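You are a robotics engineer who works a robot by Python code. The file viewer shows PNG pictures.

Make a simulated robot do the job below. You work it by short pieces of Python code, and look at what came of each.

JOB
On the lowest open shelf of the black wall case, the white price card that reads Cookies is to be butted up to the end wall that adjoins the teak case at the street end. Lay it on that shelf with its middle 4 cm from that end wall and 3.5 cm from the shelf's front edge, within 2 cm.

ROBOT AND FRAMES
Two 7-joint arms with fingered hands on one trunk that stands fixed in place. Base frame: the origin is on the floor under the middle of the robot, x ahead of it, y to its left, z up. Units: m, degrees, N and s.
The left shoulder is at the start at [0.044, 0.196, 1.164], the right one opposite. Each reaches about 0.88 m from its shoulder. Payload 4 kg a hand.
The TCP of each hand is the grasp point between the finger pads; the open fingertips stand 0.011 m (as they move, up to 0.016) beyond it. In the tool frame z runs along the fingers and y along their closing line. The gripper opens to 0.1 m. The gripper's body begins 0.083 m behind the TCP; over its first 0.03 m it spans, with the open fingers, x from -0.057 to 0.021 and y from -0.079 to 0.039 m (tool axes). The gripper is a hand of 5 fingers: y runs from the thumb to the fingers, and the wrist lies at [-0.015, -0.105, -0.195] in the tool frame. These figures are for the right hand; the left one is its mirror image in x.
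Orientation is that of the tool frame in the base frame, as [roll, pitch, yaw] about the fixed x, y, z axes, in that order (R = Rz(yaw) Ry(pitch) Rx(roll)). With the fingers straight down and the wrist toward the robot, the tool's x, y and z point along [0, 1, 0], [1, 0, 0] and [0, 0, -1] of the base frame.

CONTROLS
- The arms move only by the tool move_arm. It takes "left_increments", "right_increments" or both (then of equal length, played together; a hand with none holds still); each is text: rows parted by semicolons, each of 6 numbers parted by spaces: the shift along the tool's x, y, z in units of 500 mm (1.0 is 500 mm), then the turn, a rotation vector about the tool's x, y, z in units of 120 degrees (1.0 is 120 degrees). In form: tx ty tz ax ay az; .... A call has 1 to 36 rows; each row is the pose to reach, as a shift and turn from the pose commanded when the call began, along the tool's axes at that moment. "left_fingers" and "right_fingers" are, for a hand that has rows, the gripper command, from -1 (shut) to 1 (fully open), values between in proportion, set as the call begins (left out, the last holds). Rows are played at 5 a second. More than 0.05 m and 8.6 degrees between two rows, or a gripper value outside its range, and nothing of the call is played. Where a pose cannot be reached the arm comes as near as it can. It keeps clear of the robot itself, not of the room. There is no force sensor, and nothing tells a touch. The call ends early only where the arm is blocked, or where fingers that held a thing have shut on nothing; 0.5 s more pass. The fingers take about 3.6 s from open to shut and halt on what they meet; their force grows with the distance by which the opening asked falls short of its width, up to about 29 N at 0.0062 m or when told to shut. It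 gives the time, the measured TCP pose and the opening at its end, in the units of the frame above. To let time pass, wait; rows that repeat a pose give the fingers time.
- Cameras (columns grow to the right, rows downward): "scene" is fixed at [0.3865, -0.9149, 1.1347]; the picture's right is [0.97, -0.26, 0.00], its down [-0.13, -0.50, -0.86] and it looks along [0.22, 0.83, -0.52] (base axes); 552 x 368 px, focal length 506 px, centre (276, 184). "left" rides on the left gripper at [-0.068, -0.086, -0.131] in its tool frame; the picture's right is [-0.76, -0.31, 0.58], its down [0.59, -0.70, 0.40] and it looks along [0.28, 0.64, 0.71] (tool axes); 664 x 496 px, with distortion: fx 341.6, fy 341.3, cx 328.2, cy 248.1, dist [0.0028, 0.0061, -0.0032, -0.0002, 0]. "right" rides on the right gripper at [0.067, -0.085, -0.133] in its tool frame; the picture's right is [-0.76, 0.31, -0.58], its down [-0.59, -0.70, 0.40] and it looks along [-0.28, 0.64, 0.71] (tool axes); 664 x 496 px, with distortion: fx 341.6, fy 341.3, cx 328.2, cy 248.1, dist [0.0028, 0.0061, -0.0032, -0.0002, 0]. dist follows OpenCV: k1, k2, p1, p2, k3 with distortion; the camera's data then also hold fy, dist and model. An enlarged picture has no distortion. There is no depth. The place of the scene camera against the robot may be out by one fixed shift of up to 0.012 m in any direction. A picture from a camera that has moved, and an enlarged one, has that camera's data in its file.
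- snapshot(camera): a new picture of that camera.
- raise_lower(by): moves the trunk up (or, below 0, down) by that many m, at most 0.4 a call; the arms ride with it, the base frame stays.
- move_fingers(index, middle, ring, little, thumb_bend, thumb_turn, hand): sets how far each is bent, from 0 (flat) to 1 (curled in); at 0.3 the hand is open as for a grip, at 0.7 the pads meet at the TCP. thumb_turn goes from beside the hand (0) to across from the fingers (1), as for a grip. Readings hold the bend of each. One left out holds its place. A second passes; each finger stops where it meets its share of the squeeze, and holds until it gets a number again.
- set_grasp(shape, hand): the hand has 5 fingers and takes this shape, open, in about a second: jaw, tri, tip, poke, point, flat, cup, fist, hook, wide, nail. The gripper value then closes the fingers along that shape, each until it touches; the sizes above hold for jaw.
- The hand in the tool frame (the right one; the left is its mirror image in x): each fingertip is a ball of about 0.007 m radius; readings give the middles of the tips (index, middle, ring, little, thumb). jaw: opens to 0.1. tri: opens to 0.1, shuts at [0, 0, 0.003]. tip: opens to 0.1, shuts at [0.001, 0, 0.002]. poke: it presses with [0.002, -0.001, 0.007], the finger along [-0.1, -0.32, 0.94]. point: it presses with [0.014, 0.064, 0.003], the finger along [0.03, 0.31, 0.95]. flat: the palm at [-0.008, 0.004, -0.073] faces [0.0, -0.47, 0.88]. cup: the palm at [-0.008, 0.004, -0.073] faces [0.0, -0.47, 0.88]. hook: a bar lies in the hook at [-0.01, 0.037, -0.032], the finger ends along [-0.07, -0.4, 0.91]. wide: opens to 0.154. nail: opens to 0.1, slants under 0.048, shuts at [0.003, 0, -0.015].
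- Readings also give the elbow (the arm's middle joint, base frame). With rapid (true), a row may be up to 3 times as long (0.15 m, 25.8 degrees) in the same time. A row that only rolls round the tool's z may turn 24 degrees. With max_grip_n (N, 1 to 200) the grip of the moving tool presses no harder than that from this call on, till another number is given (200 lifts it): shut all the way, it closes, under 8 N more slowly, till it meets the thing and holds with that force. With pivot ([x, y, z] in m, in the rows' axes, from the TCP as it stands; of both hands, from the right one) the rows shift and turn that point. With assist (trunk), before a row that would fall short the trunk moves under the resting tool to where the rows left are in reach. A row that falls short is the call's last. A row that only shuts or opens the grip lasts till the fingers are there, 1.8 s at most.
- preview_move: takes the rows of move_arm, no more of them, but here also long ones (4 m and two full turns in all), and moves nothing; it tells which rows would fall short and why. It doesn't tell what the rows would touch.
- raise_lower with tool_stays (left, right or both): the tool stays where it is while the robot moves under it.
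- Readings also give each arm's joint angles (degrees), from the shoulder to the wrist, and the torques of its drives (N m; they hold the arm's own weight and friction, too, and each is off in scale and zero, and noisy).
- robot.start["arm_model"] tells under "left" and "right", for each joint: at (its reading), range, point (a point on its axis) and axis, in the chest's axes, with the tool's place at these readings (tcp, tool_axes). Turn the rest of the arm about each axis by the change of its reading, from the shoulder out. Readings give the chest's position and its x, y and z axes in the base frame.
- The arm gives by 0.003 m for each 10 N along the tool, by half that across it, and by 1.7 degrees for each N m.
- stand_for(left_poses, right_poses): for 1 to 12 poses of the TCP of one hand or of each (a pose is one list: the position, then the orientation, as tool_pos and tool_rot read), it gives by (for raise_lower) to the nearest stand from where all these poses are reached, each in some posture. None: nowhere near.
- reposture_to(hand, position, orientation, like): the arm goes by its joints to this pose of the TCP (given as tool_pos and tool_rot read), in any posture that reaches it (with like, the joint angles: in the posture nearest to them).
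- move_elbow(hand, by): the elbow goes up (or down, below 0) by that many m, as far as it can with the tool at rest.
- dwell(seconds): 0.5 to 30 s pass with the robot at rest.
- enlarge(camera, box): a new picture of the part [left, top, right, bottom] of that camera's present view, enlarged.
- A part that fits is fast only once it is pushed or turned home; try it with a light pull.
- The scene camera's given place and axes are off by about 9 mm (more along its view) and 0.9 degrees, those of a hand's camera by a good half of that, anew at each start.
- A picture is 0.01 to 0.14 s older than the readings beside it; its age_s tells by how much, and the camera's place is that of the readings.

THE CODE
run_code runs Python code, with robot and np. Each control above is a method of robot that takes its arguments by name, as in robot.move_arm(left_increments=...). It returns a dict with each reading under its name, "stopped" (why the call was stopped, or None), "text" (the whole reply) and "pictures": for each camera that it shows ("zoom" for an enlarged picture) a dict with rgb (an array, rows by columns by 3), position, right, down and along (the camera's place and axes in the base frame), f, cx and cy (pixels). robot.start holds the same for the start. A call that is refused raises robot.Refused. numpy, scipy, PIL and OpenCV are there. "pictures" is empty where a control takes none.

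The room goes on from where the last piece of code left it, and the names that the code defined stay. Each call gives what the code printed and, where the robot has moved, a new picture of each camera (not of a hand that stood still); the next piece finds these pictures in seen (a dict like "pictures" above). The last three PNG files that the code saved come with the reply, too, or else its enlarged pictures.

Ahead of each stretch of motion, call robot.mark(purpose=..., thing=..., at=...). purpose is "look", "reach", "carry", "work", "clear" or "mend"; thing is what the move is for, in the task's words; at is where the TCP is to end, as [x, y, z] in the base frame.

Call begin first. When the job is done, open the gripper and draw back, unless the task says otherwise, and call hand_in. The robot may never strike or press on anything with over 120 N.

Request:
begin()

```text
The code runs in /workdir/runs/start0.
clock: 0.0
left_tool_pos: [0.4476, -0.0466, 0.8699]
left_tool_rot: [180.0, 0.1, 90.0]
left_grip_width: 0.0997
left_shape: jaw
left_bend: [0.3, 0.3, 0.3, 0.3, 0.3, 0.98]
left_fingertips: [[-0.006, 0.055, -0.0001], [0.0105, 0.0571, 0.0036], [0.0282, 0.0582, -0.0001], [0.0433, 0.0528, -0.0214], [0.0004, -0.0579, 0.0029]]
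left_joint angles: [31.8, 1.9, -46.8, 118.8, -6.1, -110.6, 44.4]
left_joint torques: [9.93, -6.53, 2.2, 3.86, -0.43, 0.5, 0.08]
left_elbow: [0.2185, 0.1833, 0.867]
right_tool_pos: [0.2983, -0.3377, 0.8091]
right_tool_rot: [-180.0, 0.1, 90.0]
right_grip_width: 0.0998
right_shape: jaw
right_bend: [0.3, 0.3, 0.3, 0.3, 0.3, 0.98]
right_fingertips: [[0.0065, 0.0555, 0.0006], [-0.0108, 0.0572, 0.0038], [-0.0277, 0.0577, 0.0001], [-0.0427, 0.0535, -0.0213], [-0.0008, -0.058, 0.0031]]
right_joint angles: [-39.3, 39.9, 27.5, 143.0, 36.6, -66.4, 19.0]
right_joint torques: [-0.42, 6.26, 4.85, 4.96, -0.23, 0.65, 0.03]
right_elbow: [-0.1115, -0.4275, 0.9609]
trunk travel left (down, up): [-0.362, 0.384]
chest position: [0.0238, -0.0007, 1.1643]
chest axes: [[0.9969, -0.0004, -0.0789], [0.0004, 1.0, 0.0001], [0.0789, -0.0002, 0.9969]]
at 0 s; pictures: scene, right, left
```

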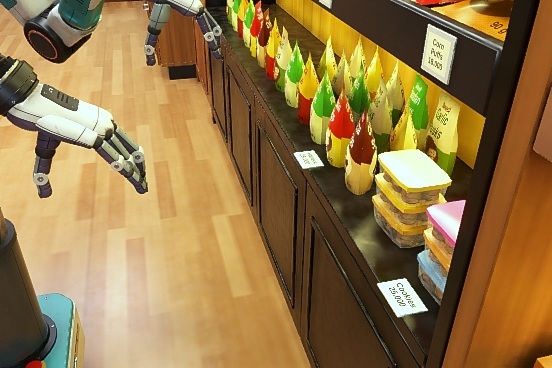

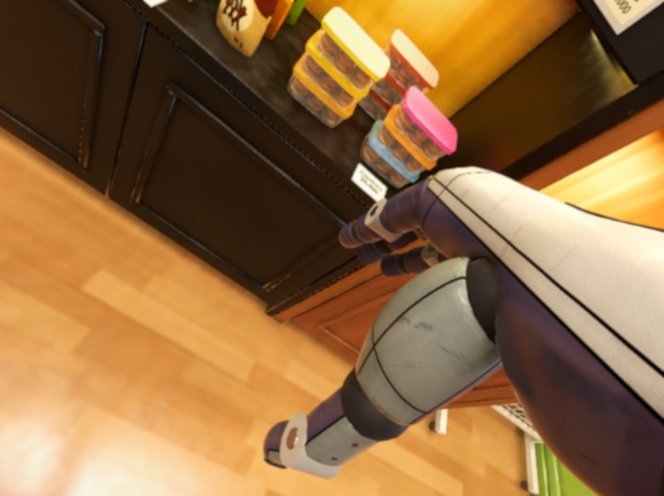

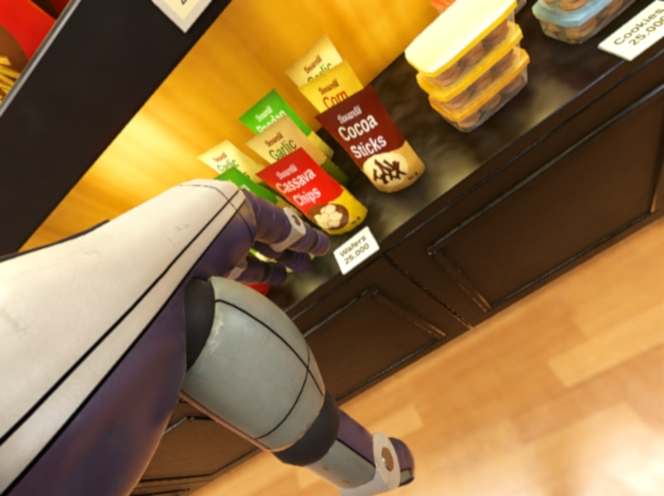

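```python
import json
print(robot.start.keys())
for k,p in robot.start['pictures'].items():
    print(k,{a:b for a,b in p.items() if a!='rgb'})
print(robot.start['arm_model'])
z1=robot.enlarge(camera='scene',box=[340,230,490,368])
z2=robot.enlarge(camera='right',box=[300,110,480,250])
z3=robot.enlarge(camera='left',box=[544,0,664,90])
for z in (z1,z2,z3):
    print({a:b for a,b in z['pictures']['zoom'].items() if a!='rgb'}, z['pictures']['zoom']['rgb'].shape)
```

```text
dict_keys(['stopped', 'text', 'clock', 'left_tool_pos', 'left_tool_rot', 'left_grip_width', 'left_shape', 'left_bend', 'left_fingertips', 'left_joint angles', 'left_joint torques', 'left_elbow', 'right_tool_pos', 'right_tool_rot', 'right_grip_width', 'right_shape', 'right_bend', 'right_fingertips', 'right_joint angles', 'right_joint torques', 'right_elbow', 'trunk travel left (down, up)', 'chest position', 'chest axes', 'pictures', 'arm_model'])
scene {'position': array([ 0.3865, -0.9149,  1.1347]), 'right': array([ 0.9652, -0.2616,  0.    ]), 'down': array([-0.1349, -0.4977, -0.8568]), 'along': array([ 0.2241,  0.8269, -0.5157]), 'f': 505.5, 'cx': 276.0, 'cy': 184.0, 'age_s': 0.089}
right {'position': array([ 0.2131, -0.2703,  0.9432]), 'right': array([ 0.308 , -0.7554,  0.5783]), 'down': array([-0.7028, -0.5903, -0.3969]), 'along': array([ 0.6412, -0.2842, -0.7128]), 'f': 341.6, 'cx': 328.2, 'cy': 248.1, 'fy': 341.3, 'dist': array([ 0.0028,  0.0061, -0.0032, -0.0002,  0.    ]), 'model': 'radial', 'age_s': 0.111}
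left {'position': array([ 0.3618, -0.1143,  1.0003]), 'right': array([-0.3076, -0.7575, -0.5758]), 'down': array([-0.7032,  0.5887, -0.3987]), 'along': array([ 0.641 ,  0.2823, -0.7138]), 'f': 341.6, 'cx': 328.2, 'cy': 248.1, 'fy': 341.3, 'dist': array([ 0.0028,  0.0061, -0.0032, -0.0002,  0.    ]), 'model': 'radial', 'age_s': 0.098}
{'left': {'at': [31.85, 1.92, -46.8, 118.76, -6.11, -110.63, 44.38], 'range': [[-66.0, 170.0], [-23.0, 147.0], [-147.0, 147.0], [2.0, 144.0], [-164.0, 164.0], [-115.0, 115.0], [-172.0, 172.0]], 'point': [[0.0196, 0.1254, 0.0002], [0.0196, 0.1963, 0.0002], [0.074, 0.1998, -0.0872], [0.2188, 0.1856, -0.2807], [0.2686, 0.1095, -0.2267], [0.3262, -0.0315, -0.0744], [0.3626, -0.0316, -0.1155]], 'axis': [[0.0, -1.0, 0.0001], [0.8493, 0.0001, 0.5279], [-0.5276, -0.0334, 0.8489], [-0.607, -0.6842, -0.4042], [-0.2671, 0.6547, -0.7071], [-0.5239, -0.7145, -0.4637], [-0.6629, 0.0001, 0.7487]], 'slides': [False, False, False, False, False, False, False], 'tcp': [0.4464, -0.0466, -0.2604], 'tool_axes': [[0.0002, 1.0, 0.0001], [0.9969, -0.0002, 0.0788], [0.0788, 0.0, -0.9969]]}, 'right': {'at': [-39.34, 39.85, 27.48, 143.04, 36.58, -66.39, 19.01], 'range': [[-66.0, 170.0], [-23.0, 147.0], [-147.0, 147.0], [2.0, 144.0], [-164.0, 164.0], [-115.0, 115.0], [-172.0, 172.0]], 'point': [[0.0196, -0.1251, 0.0003], [0.0196, -0.196, 0.0003], [-0.0305, -0.262, -0.0609], [-0.1207, -0.4268, -0.2136], [-0.0157, -0.4168, -0.2048], [0.1812, -0.3524, -0.1458], [0.2176, -0.3524, -0.187]], 'axis': [[0.0, -1.0, 0.0001], [-0.7736, 0.0001, 0.6337], [-0.4865, -0.6409, -0.5938], [0.0032, -0.6809, 0.7323], [0.9141, 0.299, 0.274], [0.2443, -0.9452, 0.2165], [0.6627, -0.0003, -0.7489]], 'slides': [False, False, False, False, False, False, False], 'tcp': [0.3013, -0.3375, -0.3319],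 'tool_axes': [[-0.0004, 1.0, -0.0007], [0.9969, 0.0005, 0.0786], [0.0786, -0.0007, -0.9969]]}}
{'position': array([ 0.3865, -0.9149,  1.1347]), 'right': array([ 0.9652, -0.2616,  0.    ]), 'down': array([-0.1349, -0.4977, -0.8568]), 'along': array([ 0.2241,  0.8269, -0.5157]), 'f': 1348.1, 'cx': -94.7, 'cy': -122.7, 'age_s': 0.089} (368, 552, 3)
{'position': array([ 0.2131, -0.2703,  0.9432]), 'right': array([ 0.308 , -0.7554,  0.5783]), 'down': array([-0.7028, -0.5903, -0.3969]), 'along': array([ 0.6412, -0.2842, -0.7128]), 'f': 1217.9, 'cx': 111.7, 'cy': 490.4, 'age_s': 0.111} (498, 664, 3)
{'position': array([ 0.3618, -0.1143,  1.0003]), 'right': array([-0.3076, -0.7575, -0.5758]), 'down': array([-0.7032,  0.5887, -0.3987]), 'along': array([ 0.641 ,  0.2823, -0.7138]), 'f': 1898.2, 'cx': -1181.4, 'cy': 1358.4, 'age_s': 0.098} (498, 664, 3)
at 0 s; pictures: 002_zoom.png, 003_zoom.png, 004_zoom.png
```

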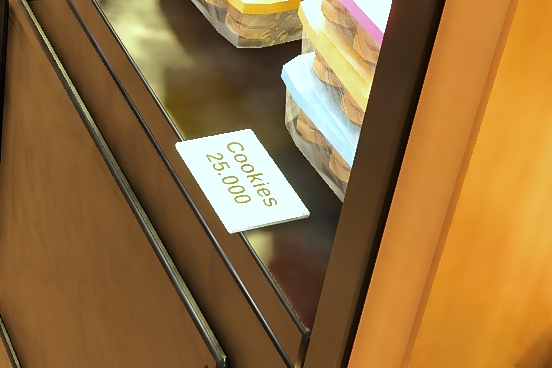

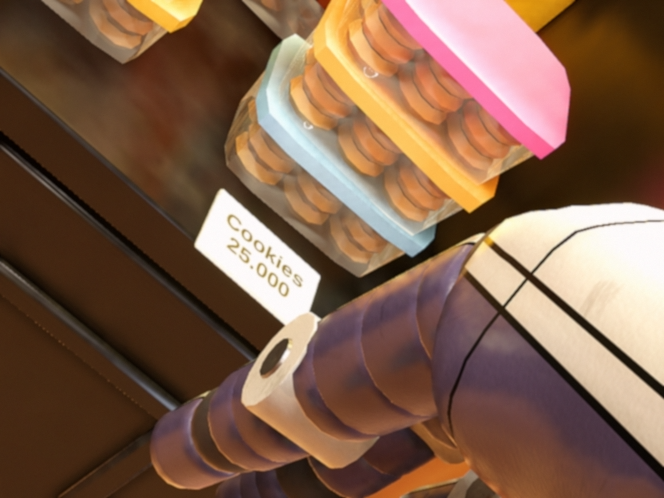

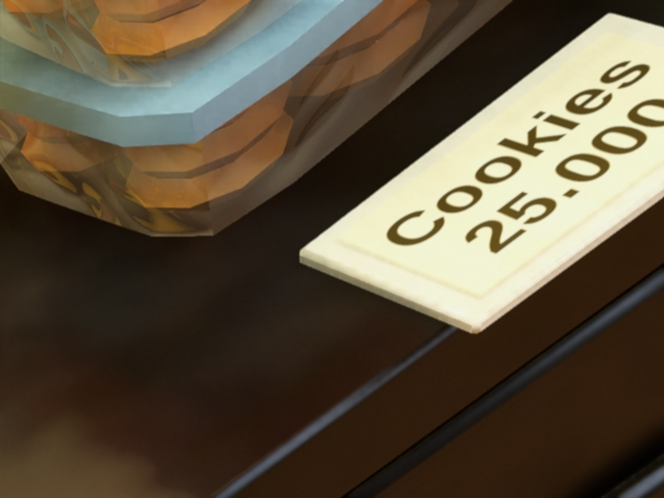

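```python
import cv2
from PIL import Image
from scipy.spatial.transform import Rotation as Rot
def ray(p,u,v):
    if 'dist' in p and p.get('dist') is not None:
        K=np.array([[p['f'],0,p['cx']],[0,p.get('fy',p['f']),p['cy']],[0,0,1]])
        x,y=cv2.undistortPoints(np.array([[[u,v]]],float),K,np.array(p['dist'],float))[0,0]
    else:
        x=(u-p['cx'])/p['f']; y=(v-p['cy'])/p.get('fy',p['f'])
    d=x*np.array(p['right'])+y*np.array(p['down'])+np.array(p['along'])
    return np.array(p['position'],float), d/np.linalg.norm(d)
def tri(*rs):
    A=np.zeros((3,3));b=np.zeros(3)
    for o,d in rs:
        M=np.eye(3)-np.outer(d,d);A+=M;b+=M@o
    X=np.linalg.solve(A,b)
    return X,[float(np.linalg.norm(np.cross(X-o,d))) for o,d in rs]
def onz(p,u,v,z):
    o,d=ray(p,u,v); return o+d*(z-o[2])/d[2]
def onx(p,u,v,x):
    o,d=ray(p,u,v); return o+d*(x-o[0])/d[0]
def proj(p,X):
    X=np.array(X,float)-p['position']
    c=np.array([X@p['right'],X@p['down'],X@p['along']])
    if 'dist' in p and p.get('dist') is not None:
        K=np.array([[p['f'],0,p['cx']],[0,p.get('fy',p['f']),p['cy']],[0,0,1]])
        return cv2.projectPoints(c[None],np.zeros(3),np.zeros(3),K,np.array(p['dist'],float))[0][0,0]
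    return np.array([p['cx']+p['f']*c[0]/c[2],p['cy']+p['f']*c[1]/c[2]])
np.set_printoptions(precision=4,suppress=True)
S,Rr,L=[z['pictures']['zoom'] for z in (z1,z2,z3)]
print('front-left',tri(ray(S,176,143),ray(Rr,195,245),ray(L,477,326)))
print('back-left',tri(ray(S,250,129),ray(Rr,222,189),ray(L,301,251)))
print('back-right',tri(ray(S,310,213),ray(Rr,321,276),ray(L,610,14)))
z4=robot.enlarge(camera='scene',box=[365,265,457,326])
z5=robot.enlarge(camera='scene',box=[390,307,482,368])
z6=robot.enlarge(camera='scene',box=[330,0,552,200])
```

```text
front-left (array([ 0.6773, -0.396 ,  0.6015]), [0.012263807715205138, 0.0009021984625824588, 0.01172231850109985])
back-left (array([ 0.7242, -0.3966,  0.602 ]), [0.0114292505962757, 0.0010399466807806137, 0.01183416420548535])
back-right (array([ 0.7239, -0.4653,  0.6026]), [0.011003472184580528, 0.0014368271067365318, 0.012091548878014767])
at 0 s; pictures: 005_zoom.png, 006_zoom.png, 007_zoom.png
```

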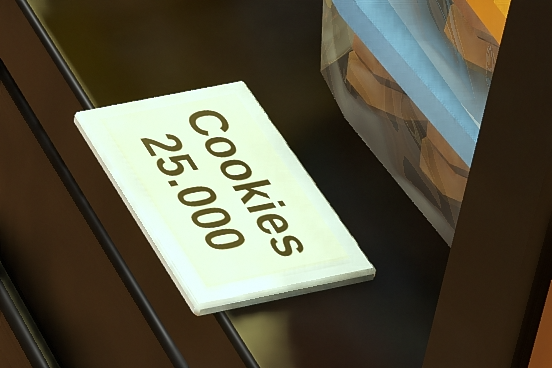

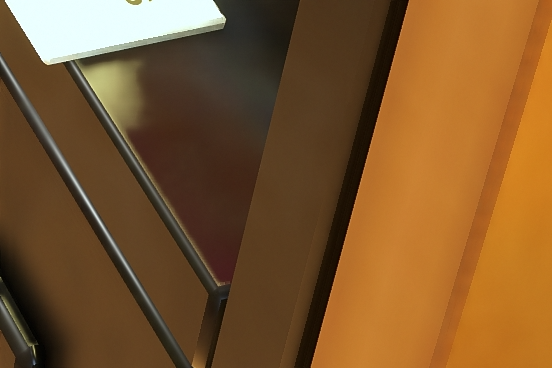

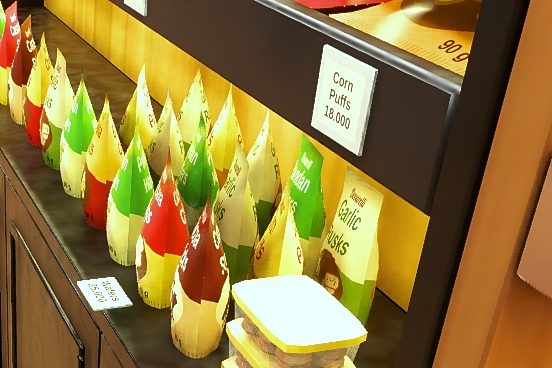

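```python
P0=robot.start['pictures']
S4,S5,S6=[z['pictures']['zoom'] for z in (z4,z5,z6)]
for nm,a,b in (('S-R',(S,176,143),(Rr,195,245)),('S-L',(S,176,143),(L,477,326)),('R-L',(Rr,195,245),(L,477,326))):
    print(nm,tri(ray(*a),ray(*b)))
for z in (0.602,):
    print('card scene',[onz(S4,u,v,z) for u,v in ((75,112),(244,81),(375,268),(195,308))])
    print('card right',[onz(Rr,u,v,z) for u,v in ((195,245),(222,189),(321,276))])
    print('card left',[onz(L,u,v,z) for u,v in ((477,326),(301,251),(610,14))])
    z-=0.003
    print('edge',onz(S5,219,290,z),onz(S5,72,63,z),onz(S4,88,107,z),onz(S4,20,0,z))
    print('tub base',onz(S4,321,70,z),onz(S4,342,132,z),onz(S4,449,246,z))
    print('tub base R',onz(Rr,226,162,z),onz(Rr,360,276,z),onz(Rr,405,256,z))
    print('tub base L',onz(L,213,236,z),onz(L,150,236,z),onz(L,20,190,z))
print('fascia',[onx(S6,u,v,0.685) for u,v in ((430,215),(458,90),(170,30))])
for k in P0:
    Image.fromarray(P0[k]['rgb']).resize((P0[k]['rgb'].shape[1]*2,P0[k]['rgb'].shape[0]*2),Image.LANCZOS).save(f'big_{k}.png')
```

```text
S-R (array([ 0.6852, -0.3946,  0.6017]), [0.005935859440046945, 0.005935859440046858])
S-L (array([ 0.6772, -0.3965,  0.6022]), [0.011982437600296445, 0.011982437600296693])
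R-L (array([ 0.6565, -0.3884,  0.6132]), [0.0029104125788936394, 0.0029104125788933914])
card scene [array([ 0.6911, -0.3884,  0.602 ]), array([ 0.7386, -0.389 ,  0.602 ]), array([ 0.7374, -0.4579,  0.602 ]), array([ 0.6895, -0.4584,  0.602 ])]
card right [array([ 0.6754, -0.3951,  0.602 ]), array([ 0.7247, -0.3956,  0.602 ]), array([ 0.7265, -0.465 ,  0.602 ])]
card left [array([ 0.6624, -0.393 ,  0.602 ]), array([ 0.7088, -0.3936,  0.602 ]), array([ 0.7086, -0.4614,  0.602 ])]
edge [ 0.6963 -0.5287  0.599 ] [ 0.6966 -0.4593  0.599 ] [ 0.6969 -0.3845  0.599 ] [ 0.6974 -0.3408  0.599 ]
tub base [ 0.7621 -0.3875  0.599 ] [ 0.7556 -0.4102  0.599 ] [ 0.7606 -0.4534  0.599 ]
tub base R [ 0.7496 -0.3926  0.599 ] [ 0.7557 -0.4895  0.599 ] [ 0.802  -0.5144  0.599 ]
tub base L [ 0.7318 -0.3914  0.599 ] [ 0.7445 -0.386   0.599 ] [ 0.7854 -0.3839  0.599 ]
fascia [array([ 0.685 , -0.5503,  0.948 ]), array([ 0.685 , -0.5497,  1.0106]), array([ 0.685 , -0.1999,  0.9617])]
at 0 s; pictures: big_scene.png, big_right.png, big_left.png
```

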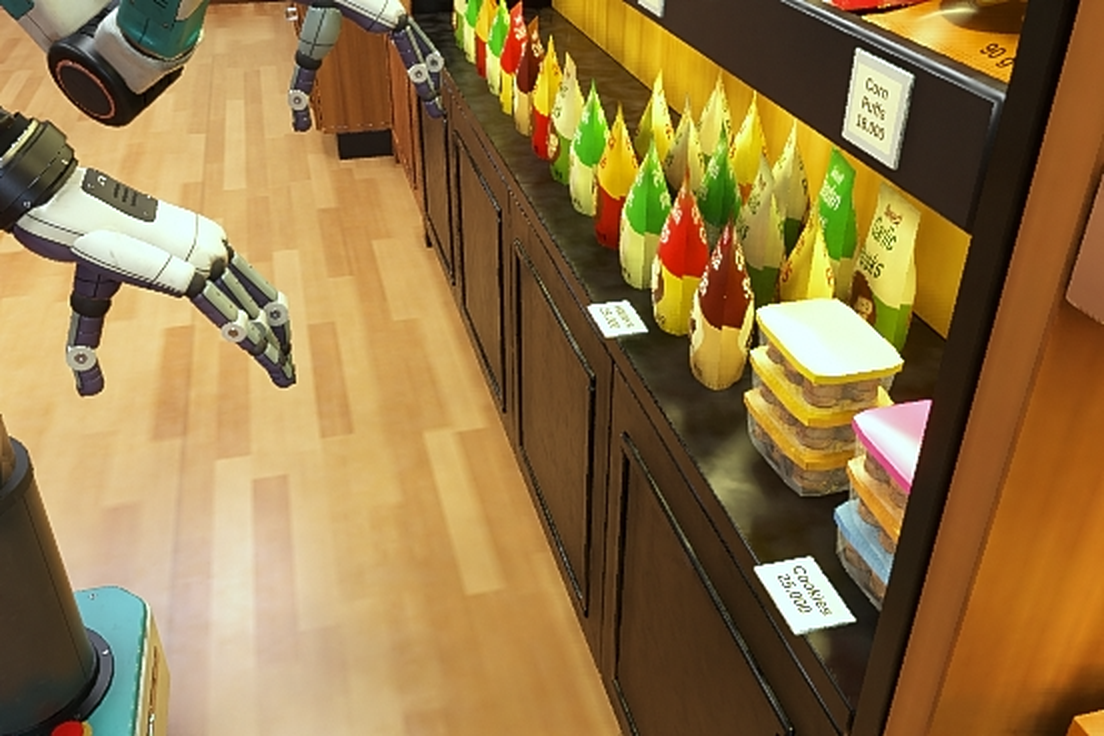

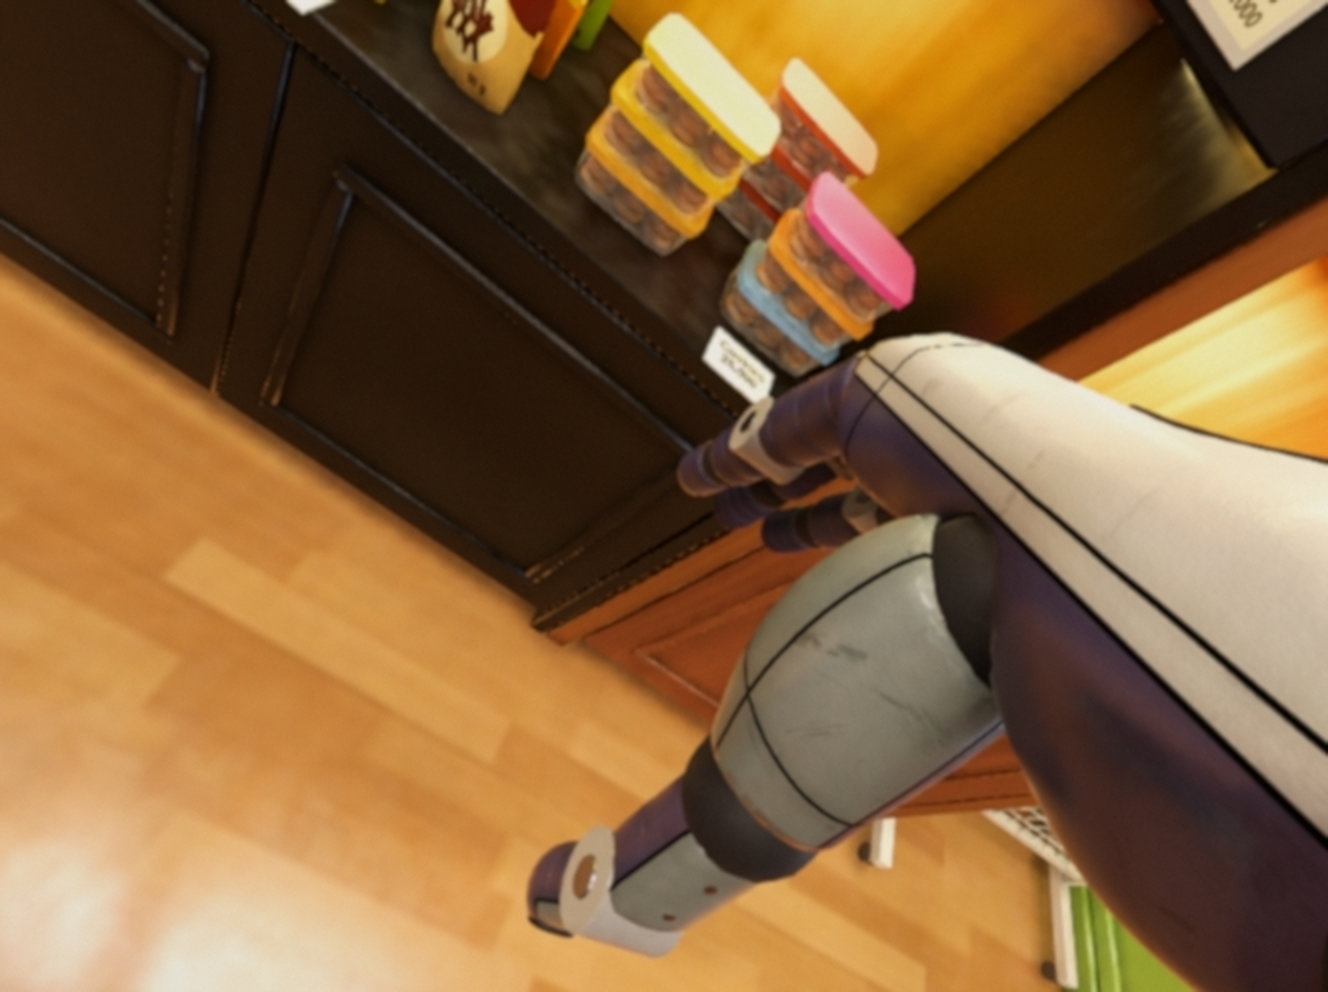

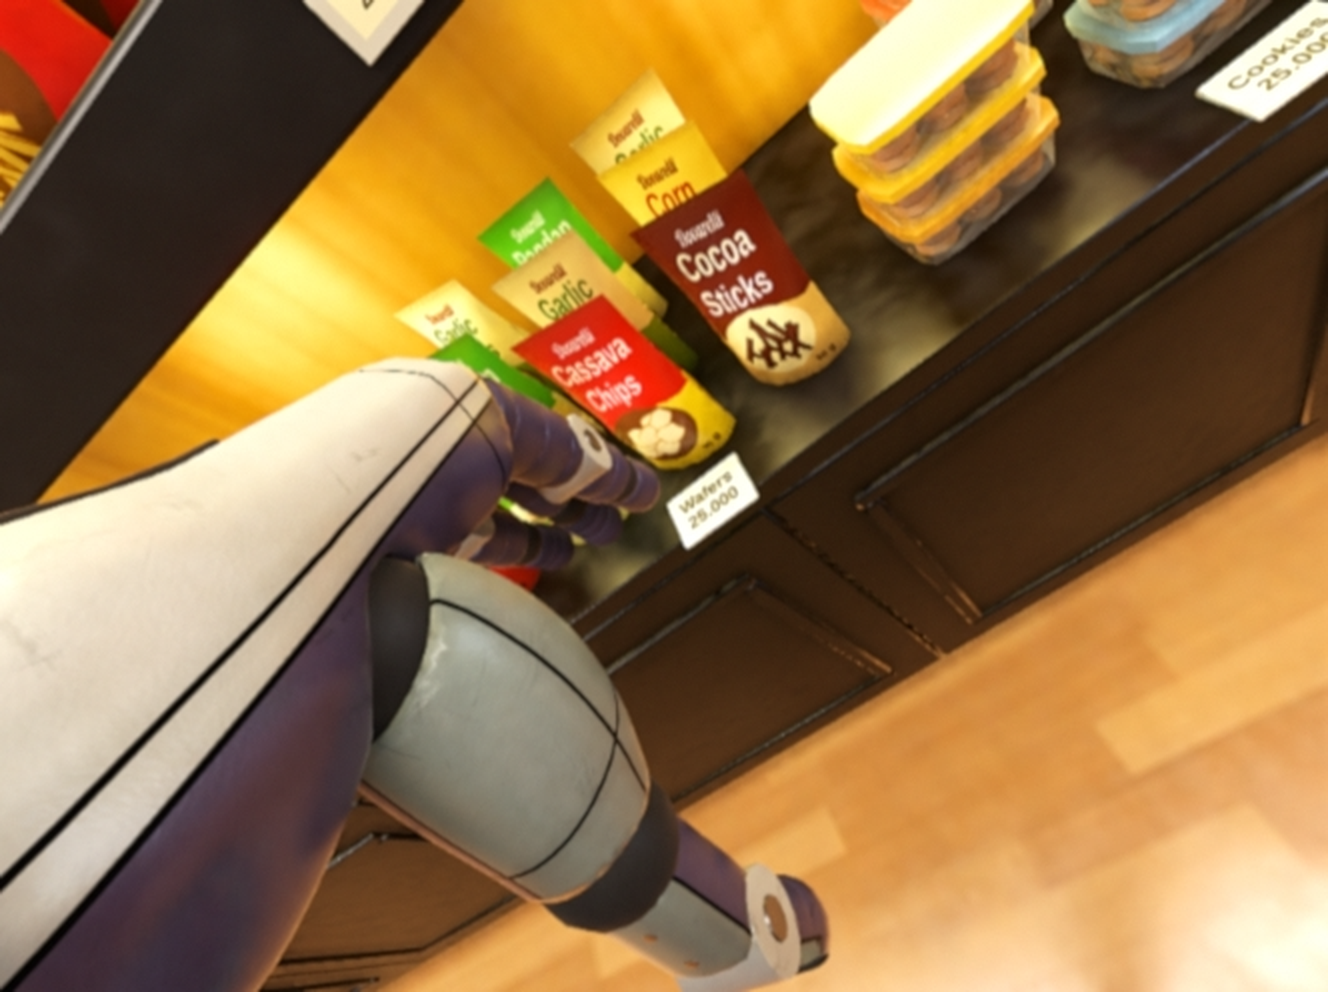

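```python
za=robot.enlarge(camera='scene',box=[120,0,300,120])
zb=robot.enlarge(camera='right',box=[400,340,620,496])
R0=Rot.from_euler('xyz',[180,0,90],degrees=True)
TIP=np.array([0.014,0.064,0.003])
def mkR(yaw,pitch,roll):
    # pitch: fingers swing forward ; roll: top of the hand leans to the left
    return Rot.from_euler('z',yaw,degrees=True)*Rot.from_euler('x',-roll,degrees=True)*Rot.from_euler('y',-pitch,degrees=True)*R0
def pose(tip,R): return list(np.array(tip)-R.apply(TIP))+list(R.as_euler('xyz',degrees=True))
for yaw,pitch,roll in ((-35,5,10),(-40,10,10),(-30,10,15),(-45,0,0)):
    R=mkR(yaw,pitch,roll)
    ps=[pose(t,R) for t in ((0.70,-0.42,0.66),(0.70,-0.42,0.598),(0.72,-0.495,0.598),(0.70,-0.48,0.66))]
    r=robot.stand_for(right_poses=[[float(v) for v in p] for p in ps])
    print(yaw,pitch,roll,r['text'])
    print('  wrist',R.apply(np.array([-0.015,-0.105,-0.195])-TIP),'cam',R.apply(np.array([0.067,-0.085,-0.133])-TIP))
    for c in ([-0.058,0.04,-0.009],[-0.058,0.04,-0.09],[-0.058,-0.053,-0.009],[0.028,-0.053,-0.009]):
        print('  ',c,R.apply(np.array(c)-TIP))
```

```text
-35 5 10 by: -0.2
  wrist [-0.1502  0.109   0.1848] cam [-0.0892  0.1521  0.1114]
   [-0.058, 0.04, -0.009] [-0.0601 -0.0424  0.0222]
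   [-0.058, 0.04, -0.09] [-0.0579 -0.0268  0.1017]
   [-0.058, -0.053, -0.009] [-0.1368  0.0096  0.0142]
   [0.028, -0.053, -0.009] [-0.0882  0.079  -0.0007]
-40 10 10 by: -0.2
  wrist [-0.1537  0.1292  0.1682] cam [-0.0849  0.1639  0.0972]
   [-0.058, 0.04, -0.009] [-0.0644 -0.0368  0.02  ]
   [-0.058, 0.04, -0.09] [-0.0663 -0.0171  0.0986]
   [-0.058, -0.053, -0.009] [-0.1364  0.02    0.0041]
   [0.028, -0.053, -0.009] [-0.0819  0.0848 -0.0108]
-30 10 15 by: -0.2
  wrist [-0.1665  0.1133  0.1675] cam [-0.1079  0.1537  0.0907]
   [-0.058, 0.04, -0.009] [-0.0561 -0.0457  0.026 ]
   [-0.058, 0.04, -0.09] [-0.0579 -0.0207  0.1031]
   [-0.058, -0.053, -0.009] [-0.1375 -0.0035  0.0104]
   [0.028, -0.053, -0.009] [-0.0959  0.0685 -0.0118]
-45 0 0 by: -0.3
  wrist [-0.14   0.099  0.198] cam [-0.0679  0.1428  0.136 ]
   [-0.058, 0.04, -0.009] [-0.0679 -0.0339  0.012 ]
   [-0.058, 0.04, -0.09] [-0.0679 -0.0339  0.093 ]
   [-0.058, -0.053, -0.009] [-0.1336  0.0318  0.012 ]
   [0.028, -0.053, -0.009] [-0.0728  0.0926  0.012 ]
at 0 s; pictures: scene, 008_zoom.png, 009_zoom.png
```

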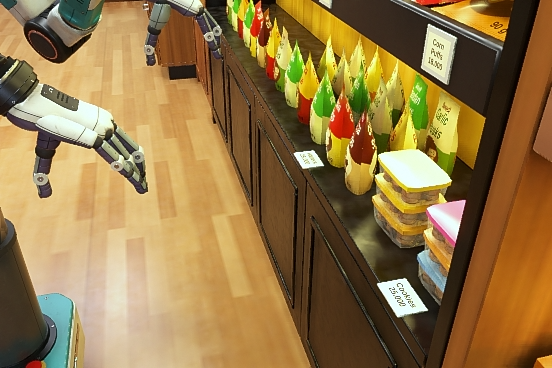

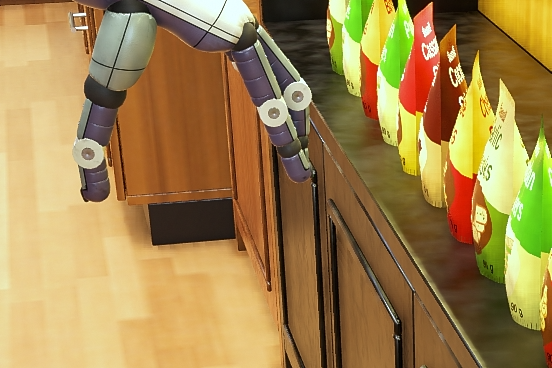

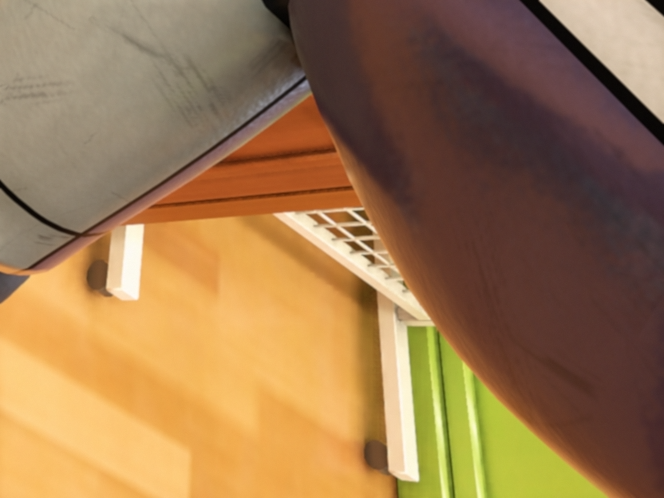

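```python
def tipsW(r,h):
    R=Rot.from_euler('xyz',r[h+'_tool_rot'],degrees=True)
    return np.array(r[h+'_tool_pos'])+R.apply(np.array(r[h+'_fingertips']))
def overlay(p,pts,name,rad=0.007):
    im=np.ascontiguousarray(p['rgb']).copy()
    for X in pts:
        u,v=proj(p,X); d=(np.array(X)-p['position'])@p['along']
        cv2.circle(im,(int(round(u*16)),int(round(v*16))),int(16*p['f']*rad/d),(0,255,0),1,cv2.LINE_AA,4)
        print(name,np.round([u,v],1))
    Image.fromarray(im).save(name)
c1=robot.enlarge(camera='scene',box=[20,125,170,225])['pictures']['zoom']
c2=robot.enlarge(camera='scene',box=[135,15,237,83])['pictures']['zoom']
overlay(c1,tipsW(robot.start,'right'),'c1.png')
overlay(c2,tipsW(robot.start,'left'),'c2.png')
overlay(P0['right'],tipsW(robot.start,'right'),'c3.png')
```

```text
c1.png [409.4 198. ]
c1.png [417.3 230.4]
c1.png [418.6 246.3]
c1.png [396.6 214.9]
c1.png [ 56.7 261. ]
c2.png [408.4 233.3]
c2.png [407.8 229.3]
c2.png [402.1 202.5]
c2.png [374.5 127.1]
c2.png [ 47.6 265.3]
c3.png [347.4 232.2]
c3.png [365.6 249.4]
c3.png [389.2 262.3]
c3.png [431.5 268.8]
c3.png [278.9 439. ]
at 0 s; pictures: c1.png, c2.png, c3.png
```

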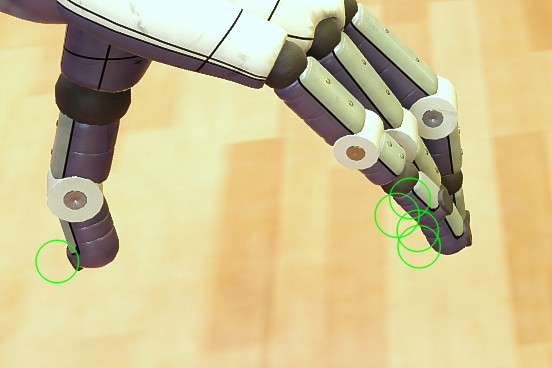

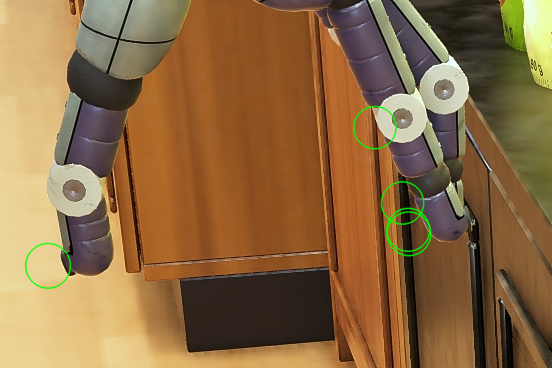

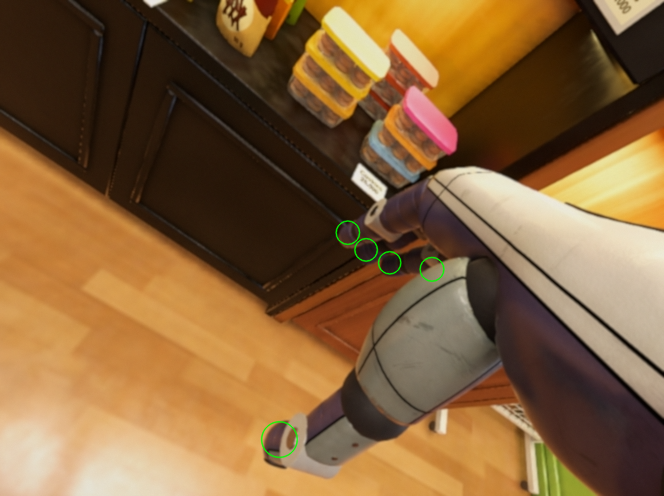

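```python
Rw=mkR(-38,6,10)
pre_tip=np.array([0.665,-0.405,0.665])
print(pose(pre_tip,Rw))
robot.mark(purpose='reach',thing='white price card that reads Cookies',at=[float(v) for v in pose([0.70,-0.425,0.60],Rw)[:3]])
r=robot.set_grasp(shape='point',hand='right'); print(r['text'])
r=robot.raise_lower(by=-0.22); print(r['text'])
last=r
```

```text
[np.float64(0.6057119336943699), np.float64(-0.3769921522215328), np.float64(0.6637811248803023), np.float64(174.00000000000003), np.float64(10.000000000000002), np.float64(51.999999999999986)]
clock: 1.6
left_tool_pos: [0.4476, -0.0466, 0.8699]
left_tool_rot: [180.0, 0.1, 90.0]
left_grip_width: 0.0997
left_shape: jaw
left_bend: [0.3, 0.3, 0.3, 0.3, 0.3, 0.98]
left_fingertips: [[-0.006, 0.055, -0.0001], [0.0105, 0.0571, 0.0036], [0.0282, 0.0582, -0.0001], [0.0433, 0.0528, -0.0214], [0.0004, -0.0579, 0.0029]]
left_joint angles: [31.8, 1.9, -46.8, 118.8, -6.1, -110.6, 44.4]
left_joint torques: [9.81, -6.72, 2.38, 3.62, -0.41, 0.52, 0.08]
left_elbow: [0.2185, 0.1833, 0.867]
right_tool_pos: [0.2983, -0.3377, 0.8092]
right_tool_rot: [-180.0, 0.1, 90.0]
right_grip_width: 0.0
right_shape: point
right_bend: [0.23, 0.96, 0.96, 0.94, 0.94, 0.59]
right_fingertips: [[0.014, 0.0655, -0.0055], [-0.0102, -0.0183, -0.0383], [-0.0224, -0.0199, -0.0432], [-0.0353, -0.0172, -0.0455], [0.0179, 0.0322, -0.0245]]
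right_joint angles: [-39.3, 39.8, 27.5, 143.1, 36.6, -66.4, 19.0]
right_joint torques: [-0.45, 5.94, 4.75, 4.98, -0.23, 0.55, 0.01]
right_elbow: [-0.1122, -0.4276, 0.9626]
trunk travel left (down, up): [-0.362, 0.384]
chest position: [0.0238, -0.0007, 1.1643]
chest axes: [[0.9969, -0.0004, -0.0789], [0.0004, 1.0, 0.0001], [0.0789, -0.0002, 0.9969]]
clock: 4.8
left_tool_pos: [0.4488, -0.0467, 0.6488]
left_tool_rot: [180.0, 0.2, 90.0]
left_grip_width: 0.0997
left_shape: jaw
left_bend: [0.3, 0.3, 0.3, 0.3, 0.3, 0.98]
left_fingertips: [[-0.006, 0.055, -0.0001], [0.0105, 0.0571, 0.0036], [0.0282, 0.0582, -0.0001], [0.0433, 0.0528, -0.0214], [0.0004, -0.0579, 0.0029]]
left_joint angles: [26.0, -10.3, -42.2, 128.2, -27.0, -110.8, 26.0]
left_joint torques: [5.85, -9.44, -0.19, 3.75, -0.18, 0.68, 0.13]
left_elbow: [0.181, 0.1164, 0.6145]
right_tool_pos: [0.284, -0.3393, 0.5491]
right_tool_rot: [-170.0, -0.1, 89.9]
right_grip_width: 0.0933
right_shape: point
right_bend: [0.27, 1.0, 1.0, 1.0, 1.0, 0.87]
right_fingertips: [[0.0143, 0.0611, -0.004], [-0.0102, -0.0188, -0.0456], [-0.0227, -0.022, -0.0495], [-0.0333, -0.0192, -0.0553], [0.0169, 0.0303, -0.0248]]
right_joint angles: [-38.9, 37.6, 29.1, 143.9, 37.2, -66.3, 16.9]
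right_joint torques: [-2.28, 4.13, 4.15, 4.83, -0.23, 0.56, 0.01]
right_elbow: [-0.0988, -0.4177, 0.7685]
trunk travel left (down, up): [-0.142, 0.604]
chest position: [0.0838, 0.0001, 0.9463]
chest axes: [[0.9594, 0.0004, -0.282], [-0.0004, 1.0, 0.0002], [0.282, 0.0, 0.9594]]
the right hand was carried 0.014 m aside
at 5 s; pictures: scene, right, left
```

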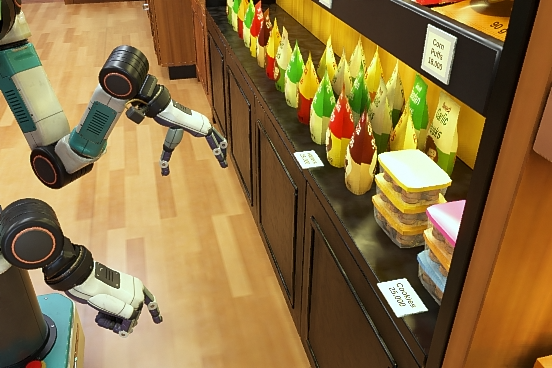

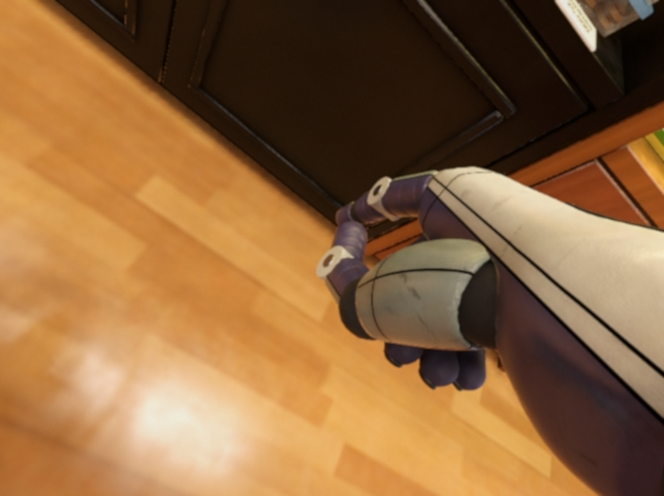

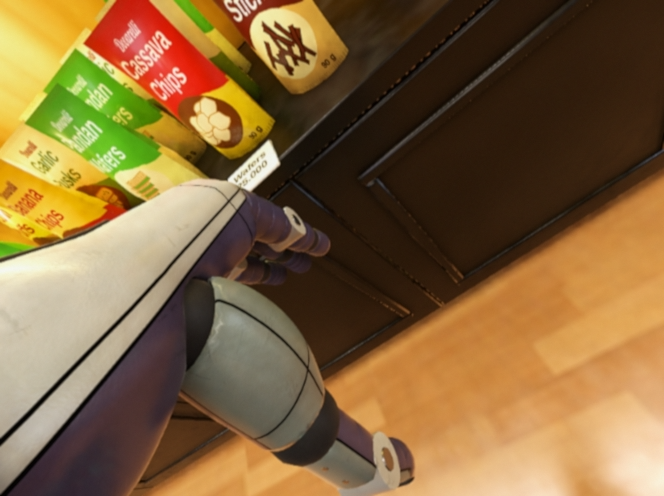

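```python
P1=dict(seen); r1=last
R1z=robot.enlarge(camera='right',box=[524,0,664,105])['pictures']['zoom']
S1z=robot.enlarge(camera='scene',box=[70,265,190,345])['pictures']['zoom']
L1z=robot.enlarge(camera='left',box=[200,120,320,210])['pictures']['zoom']
TIPC=np.array([0.0143,0.0611,-0.004])   # middle of the index tip ball
def tcp_for(tipc,R): return np.array(tipc)-R.apply(TIPC)
def cur(r,h='right'): return np.array(r[h+'_tool_pos']),Rot.from_euler('xyz',r[h+'_tool_rot'],degrees=True)
def rows_for(p0,Rs,poses):
    out=[]
    for p,R in poses:
        t=Rs.inv().apply(p-p0)/0.5; a=(Rs.inv()*R).as_rotvec(degrees=True)/120
        out.append(' '.join(f'{v:.6f}' for v in list(t)+list(a)))
    return '; '.join(out)
def ease(n): 
    s=np.arange(1,n+1)/n; return s*s*(3-2*s)
p0,Rs=cur(last)
Rw=mkR(-38,4,10)
t0=p0+Rs.apply(TIPC); t1=np.array([0.660,-0.405,0.660]); tc=np.array([0.52,-0.37,0.68])
poses=[]
for s in ease(14):
    R=Rs*Rot.from_rotvec((Rs.inv()*Rw).as_rotvec()*s)
    t=(1-s)**2*t0+2*s*(1-s)*tc+s*s*t1
    poses.append((tcp_for(t,R),R))
rows=rows_for(p0,Rs,poses)
more=[(tcp_for(t,Rw),Rw) for t in ([0.70,-0.42,0.63],[0.70,-0.42,0.60],[0.72,-0.495,0.60],[0.70,-0.48,0.66])]
print(robot.preview_move(right_increments=rows_for(p0,Rs,poses+more))['text'])
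print(max(np.linalg.norm(poses[i+1][0]-poses[i][0]) for i in range(13)))
```

```text
right hand would fall short: row 2, 3 (row 2: joint 4 at its end (1 is at the shoulder); short by 0.009 m and 1.0 degrees; another posture of the arm reaches the last pose; with assist the robot looks for a place from which the rows are in reach)
right fingertips at the last pose, as now bent (base frame): [[0.701, -0.478, 0.659], [0.624, -0.441, 0.698], [0.614, -0.448, 0.705], [0.61, -0.458, 0.711], [0.679, -0.453, 0.676]]
0.037080266875244
at 5 s; pictures: scene, 020_zoom.png, 021_zoom.png, 022_zoom.png
```

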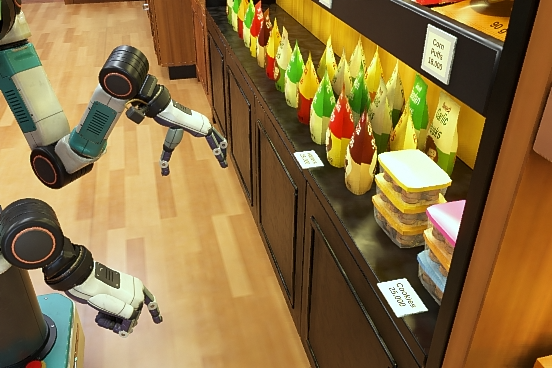

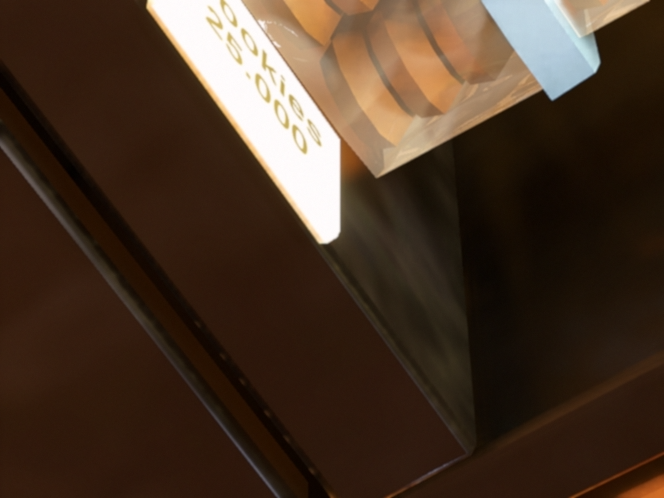

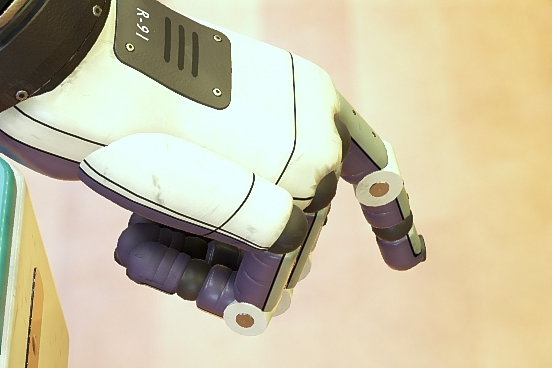

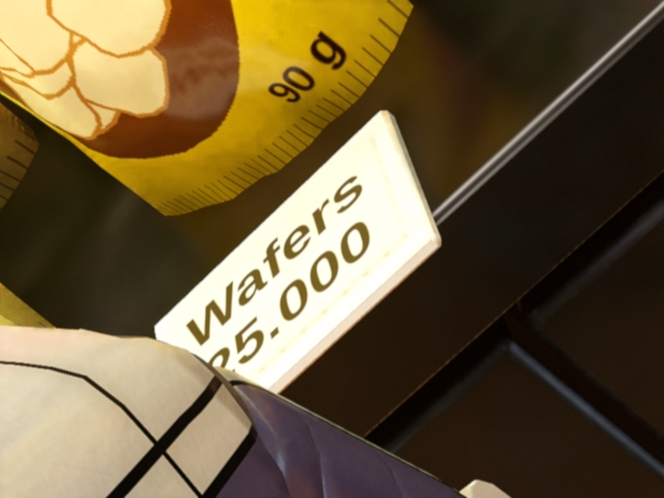

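```python
print('R0-R1 back-right',tri(ray(Rr,321,276),ray(R1z,340,139)))
print('R0-R1 front-left',tri(ray(Rr,195,245),ray(R1z,150,0)))
ca=np.array([0.46,-0.335,0.55]); cb=np.array([0.54,-0.385,0.68])
poses=[]
for s in ease(14):
    R=Rs*Rot.from_rotvec((Rs.inv()*Rw).as_rotvec()*s)
    t=(1-s)**3*t0+3*s*(1-s)**2*ca+3*s*s*(1-s)*cb+s**3*t1
    poses.append((tcp_for(t,R),R))
rows=rows_for(p0,Rs,poses)
pv=robot.preview_move(right_increments=rows_for(p0,Rs,poses+more))['text'];print(pv)
if 'fall short' not in pv:
    last=robot.move_arm(right_increments=rows); print(last['text']); cmd=poses[-1]
```

```text
R0-R1 back-right (array([ 0.7321, -0.4659,  0.5985]), [0.0011321340059595331, 0.0011321340059595227])
R0-R1 front-left (array([ 0.6838, -0.3964,  0.596 ]), [0.0009205073113430416, 0.0009205073113430516])
every row is in reach
right fingertips at the last pose, as now bent (base frame): [[0.701, -0.478, 0.659], [0.624, -0.441, 0.698], [0.614, -0.448, 0.705], [0.61, -0.458, 0.711], [0.679, -0.453, 0.676]]
clock: 8.8
left_tool_pos: [0.4477, -0.0472, 0.6497]
left_tool_rot: [-179.9, 0.2, 89.9]
left_grip_width: 0.0997
left_shape: jaw
left_bend: [0.3, 0.3, 0.3, 0.3, 0.3, 0.98]
left_fingertips: [[-0.006, 0.055, -0.0001], [0.0105, 0.0571, 0.0036], [0.0282, 0.0582, -0.0001], [0.0433, 0.0528, -0.0214], [0.0004, -0.0579, 0.0029]]
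left_joint angles: [25.8, -10.2, -42.3, 128.3, -27.1, -110.8, 26.1]
left_joint torques: [5.93, -10.66, -0.53, 3.9, -0.23, 0.62, 0.05]
left_elbow: [0.181, 0.1164, 0.6145]
right_tool_pos: [0.6019, -0.3784, 0.6539]
right_tool_rot: [176.2, 9.9, 52.3]
right_grip_width: 0.0933
right_shape: point
right_bend: [0.27, 1.0, 1.0, 1.0, 1.0, 0.87]
right_fingertips: [[0.0143, 0.0611, -0.004], [-0.0102, -0.0188, -0.0456], [-0.0227, -0.022, -0.0495], [-0.0333, -0.0192, -0.0553], [0.0169, 0.0303, -0.0248]]
right_joint angles: [42.7, 37.8, -15.4, 108.0, 6.4, -102.5, 45.1]
right_joint torques: [13.39, 7.2, 5.35, 4.83, -0.68, 0.29, 0.05]
right_elbow: [0.254, -0.3995, 0.7051]
right joints allow a turn about the tool's z of: [90.0, -220.0]
trunk travel left (down, up): [-0.142, 0.604]
chest position: [0.0843, 0.0001, 0.9462]
chest axes: [[0.9594, -0.0003, -0.2821], [0.0003, 1.0, 0.0001], [0.2821, -0.0002, 0.9594]]
at 9 s; pictures: scene, right
```

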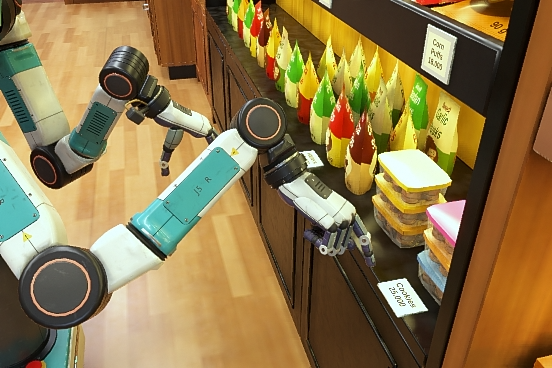

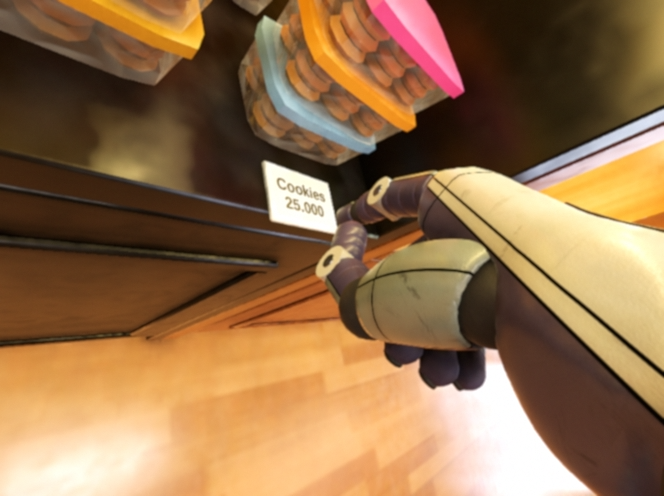

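```python
P2=dict(seen); r2=last
R2z=robot.enlarge(camera='right',box=[245,140,395,252])['pictures']['zoom']
S2z=robot.enlarge(camera='scene',box=[330,235,460,322])['pictures']['zoom']
R2w=robot.enlarge(camera='right',box=[220,0,500,210])['pictures']['zoom']
print(proj(S2z,tipsW(last,'right')[0]),proj(R2z,tipsW(last,'right')[0]),proj(S1z,tipsW(r1,'right')[0]))
```

```text
[152.4384 123.8892] [448.9799 315.8875] [370.6689 278.6502]
at 9 s; pictures: 028_zoom.png, 029_zoom.png, 030_zoom.png
```

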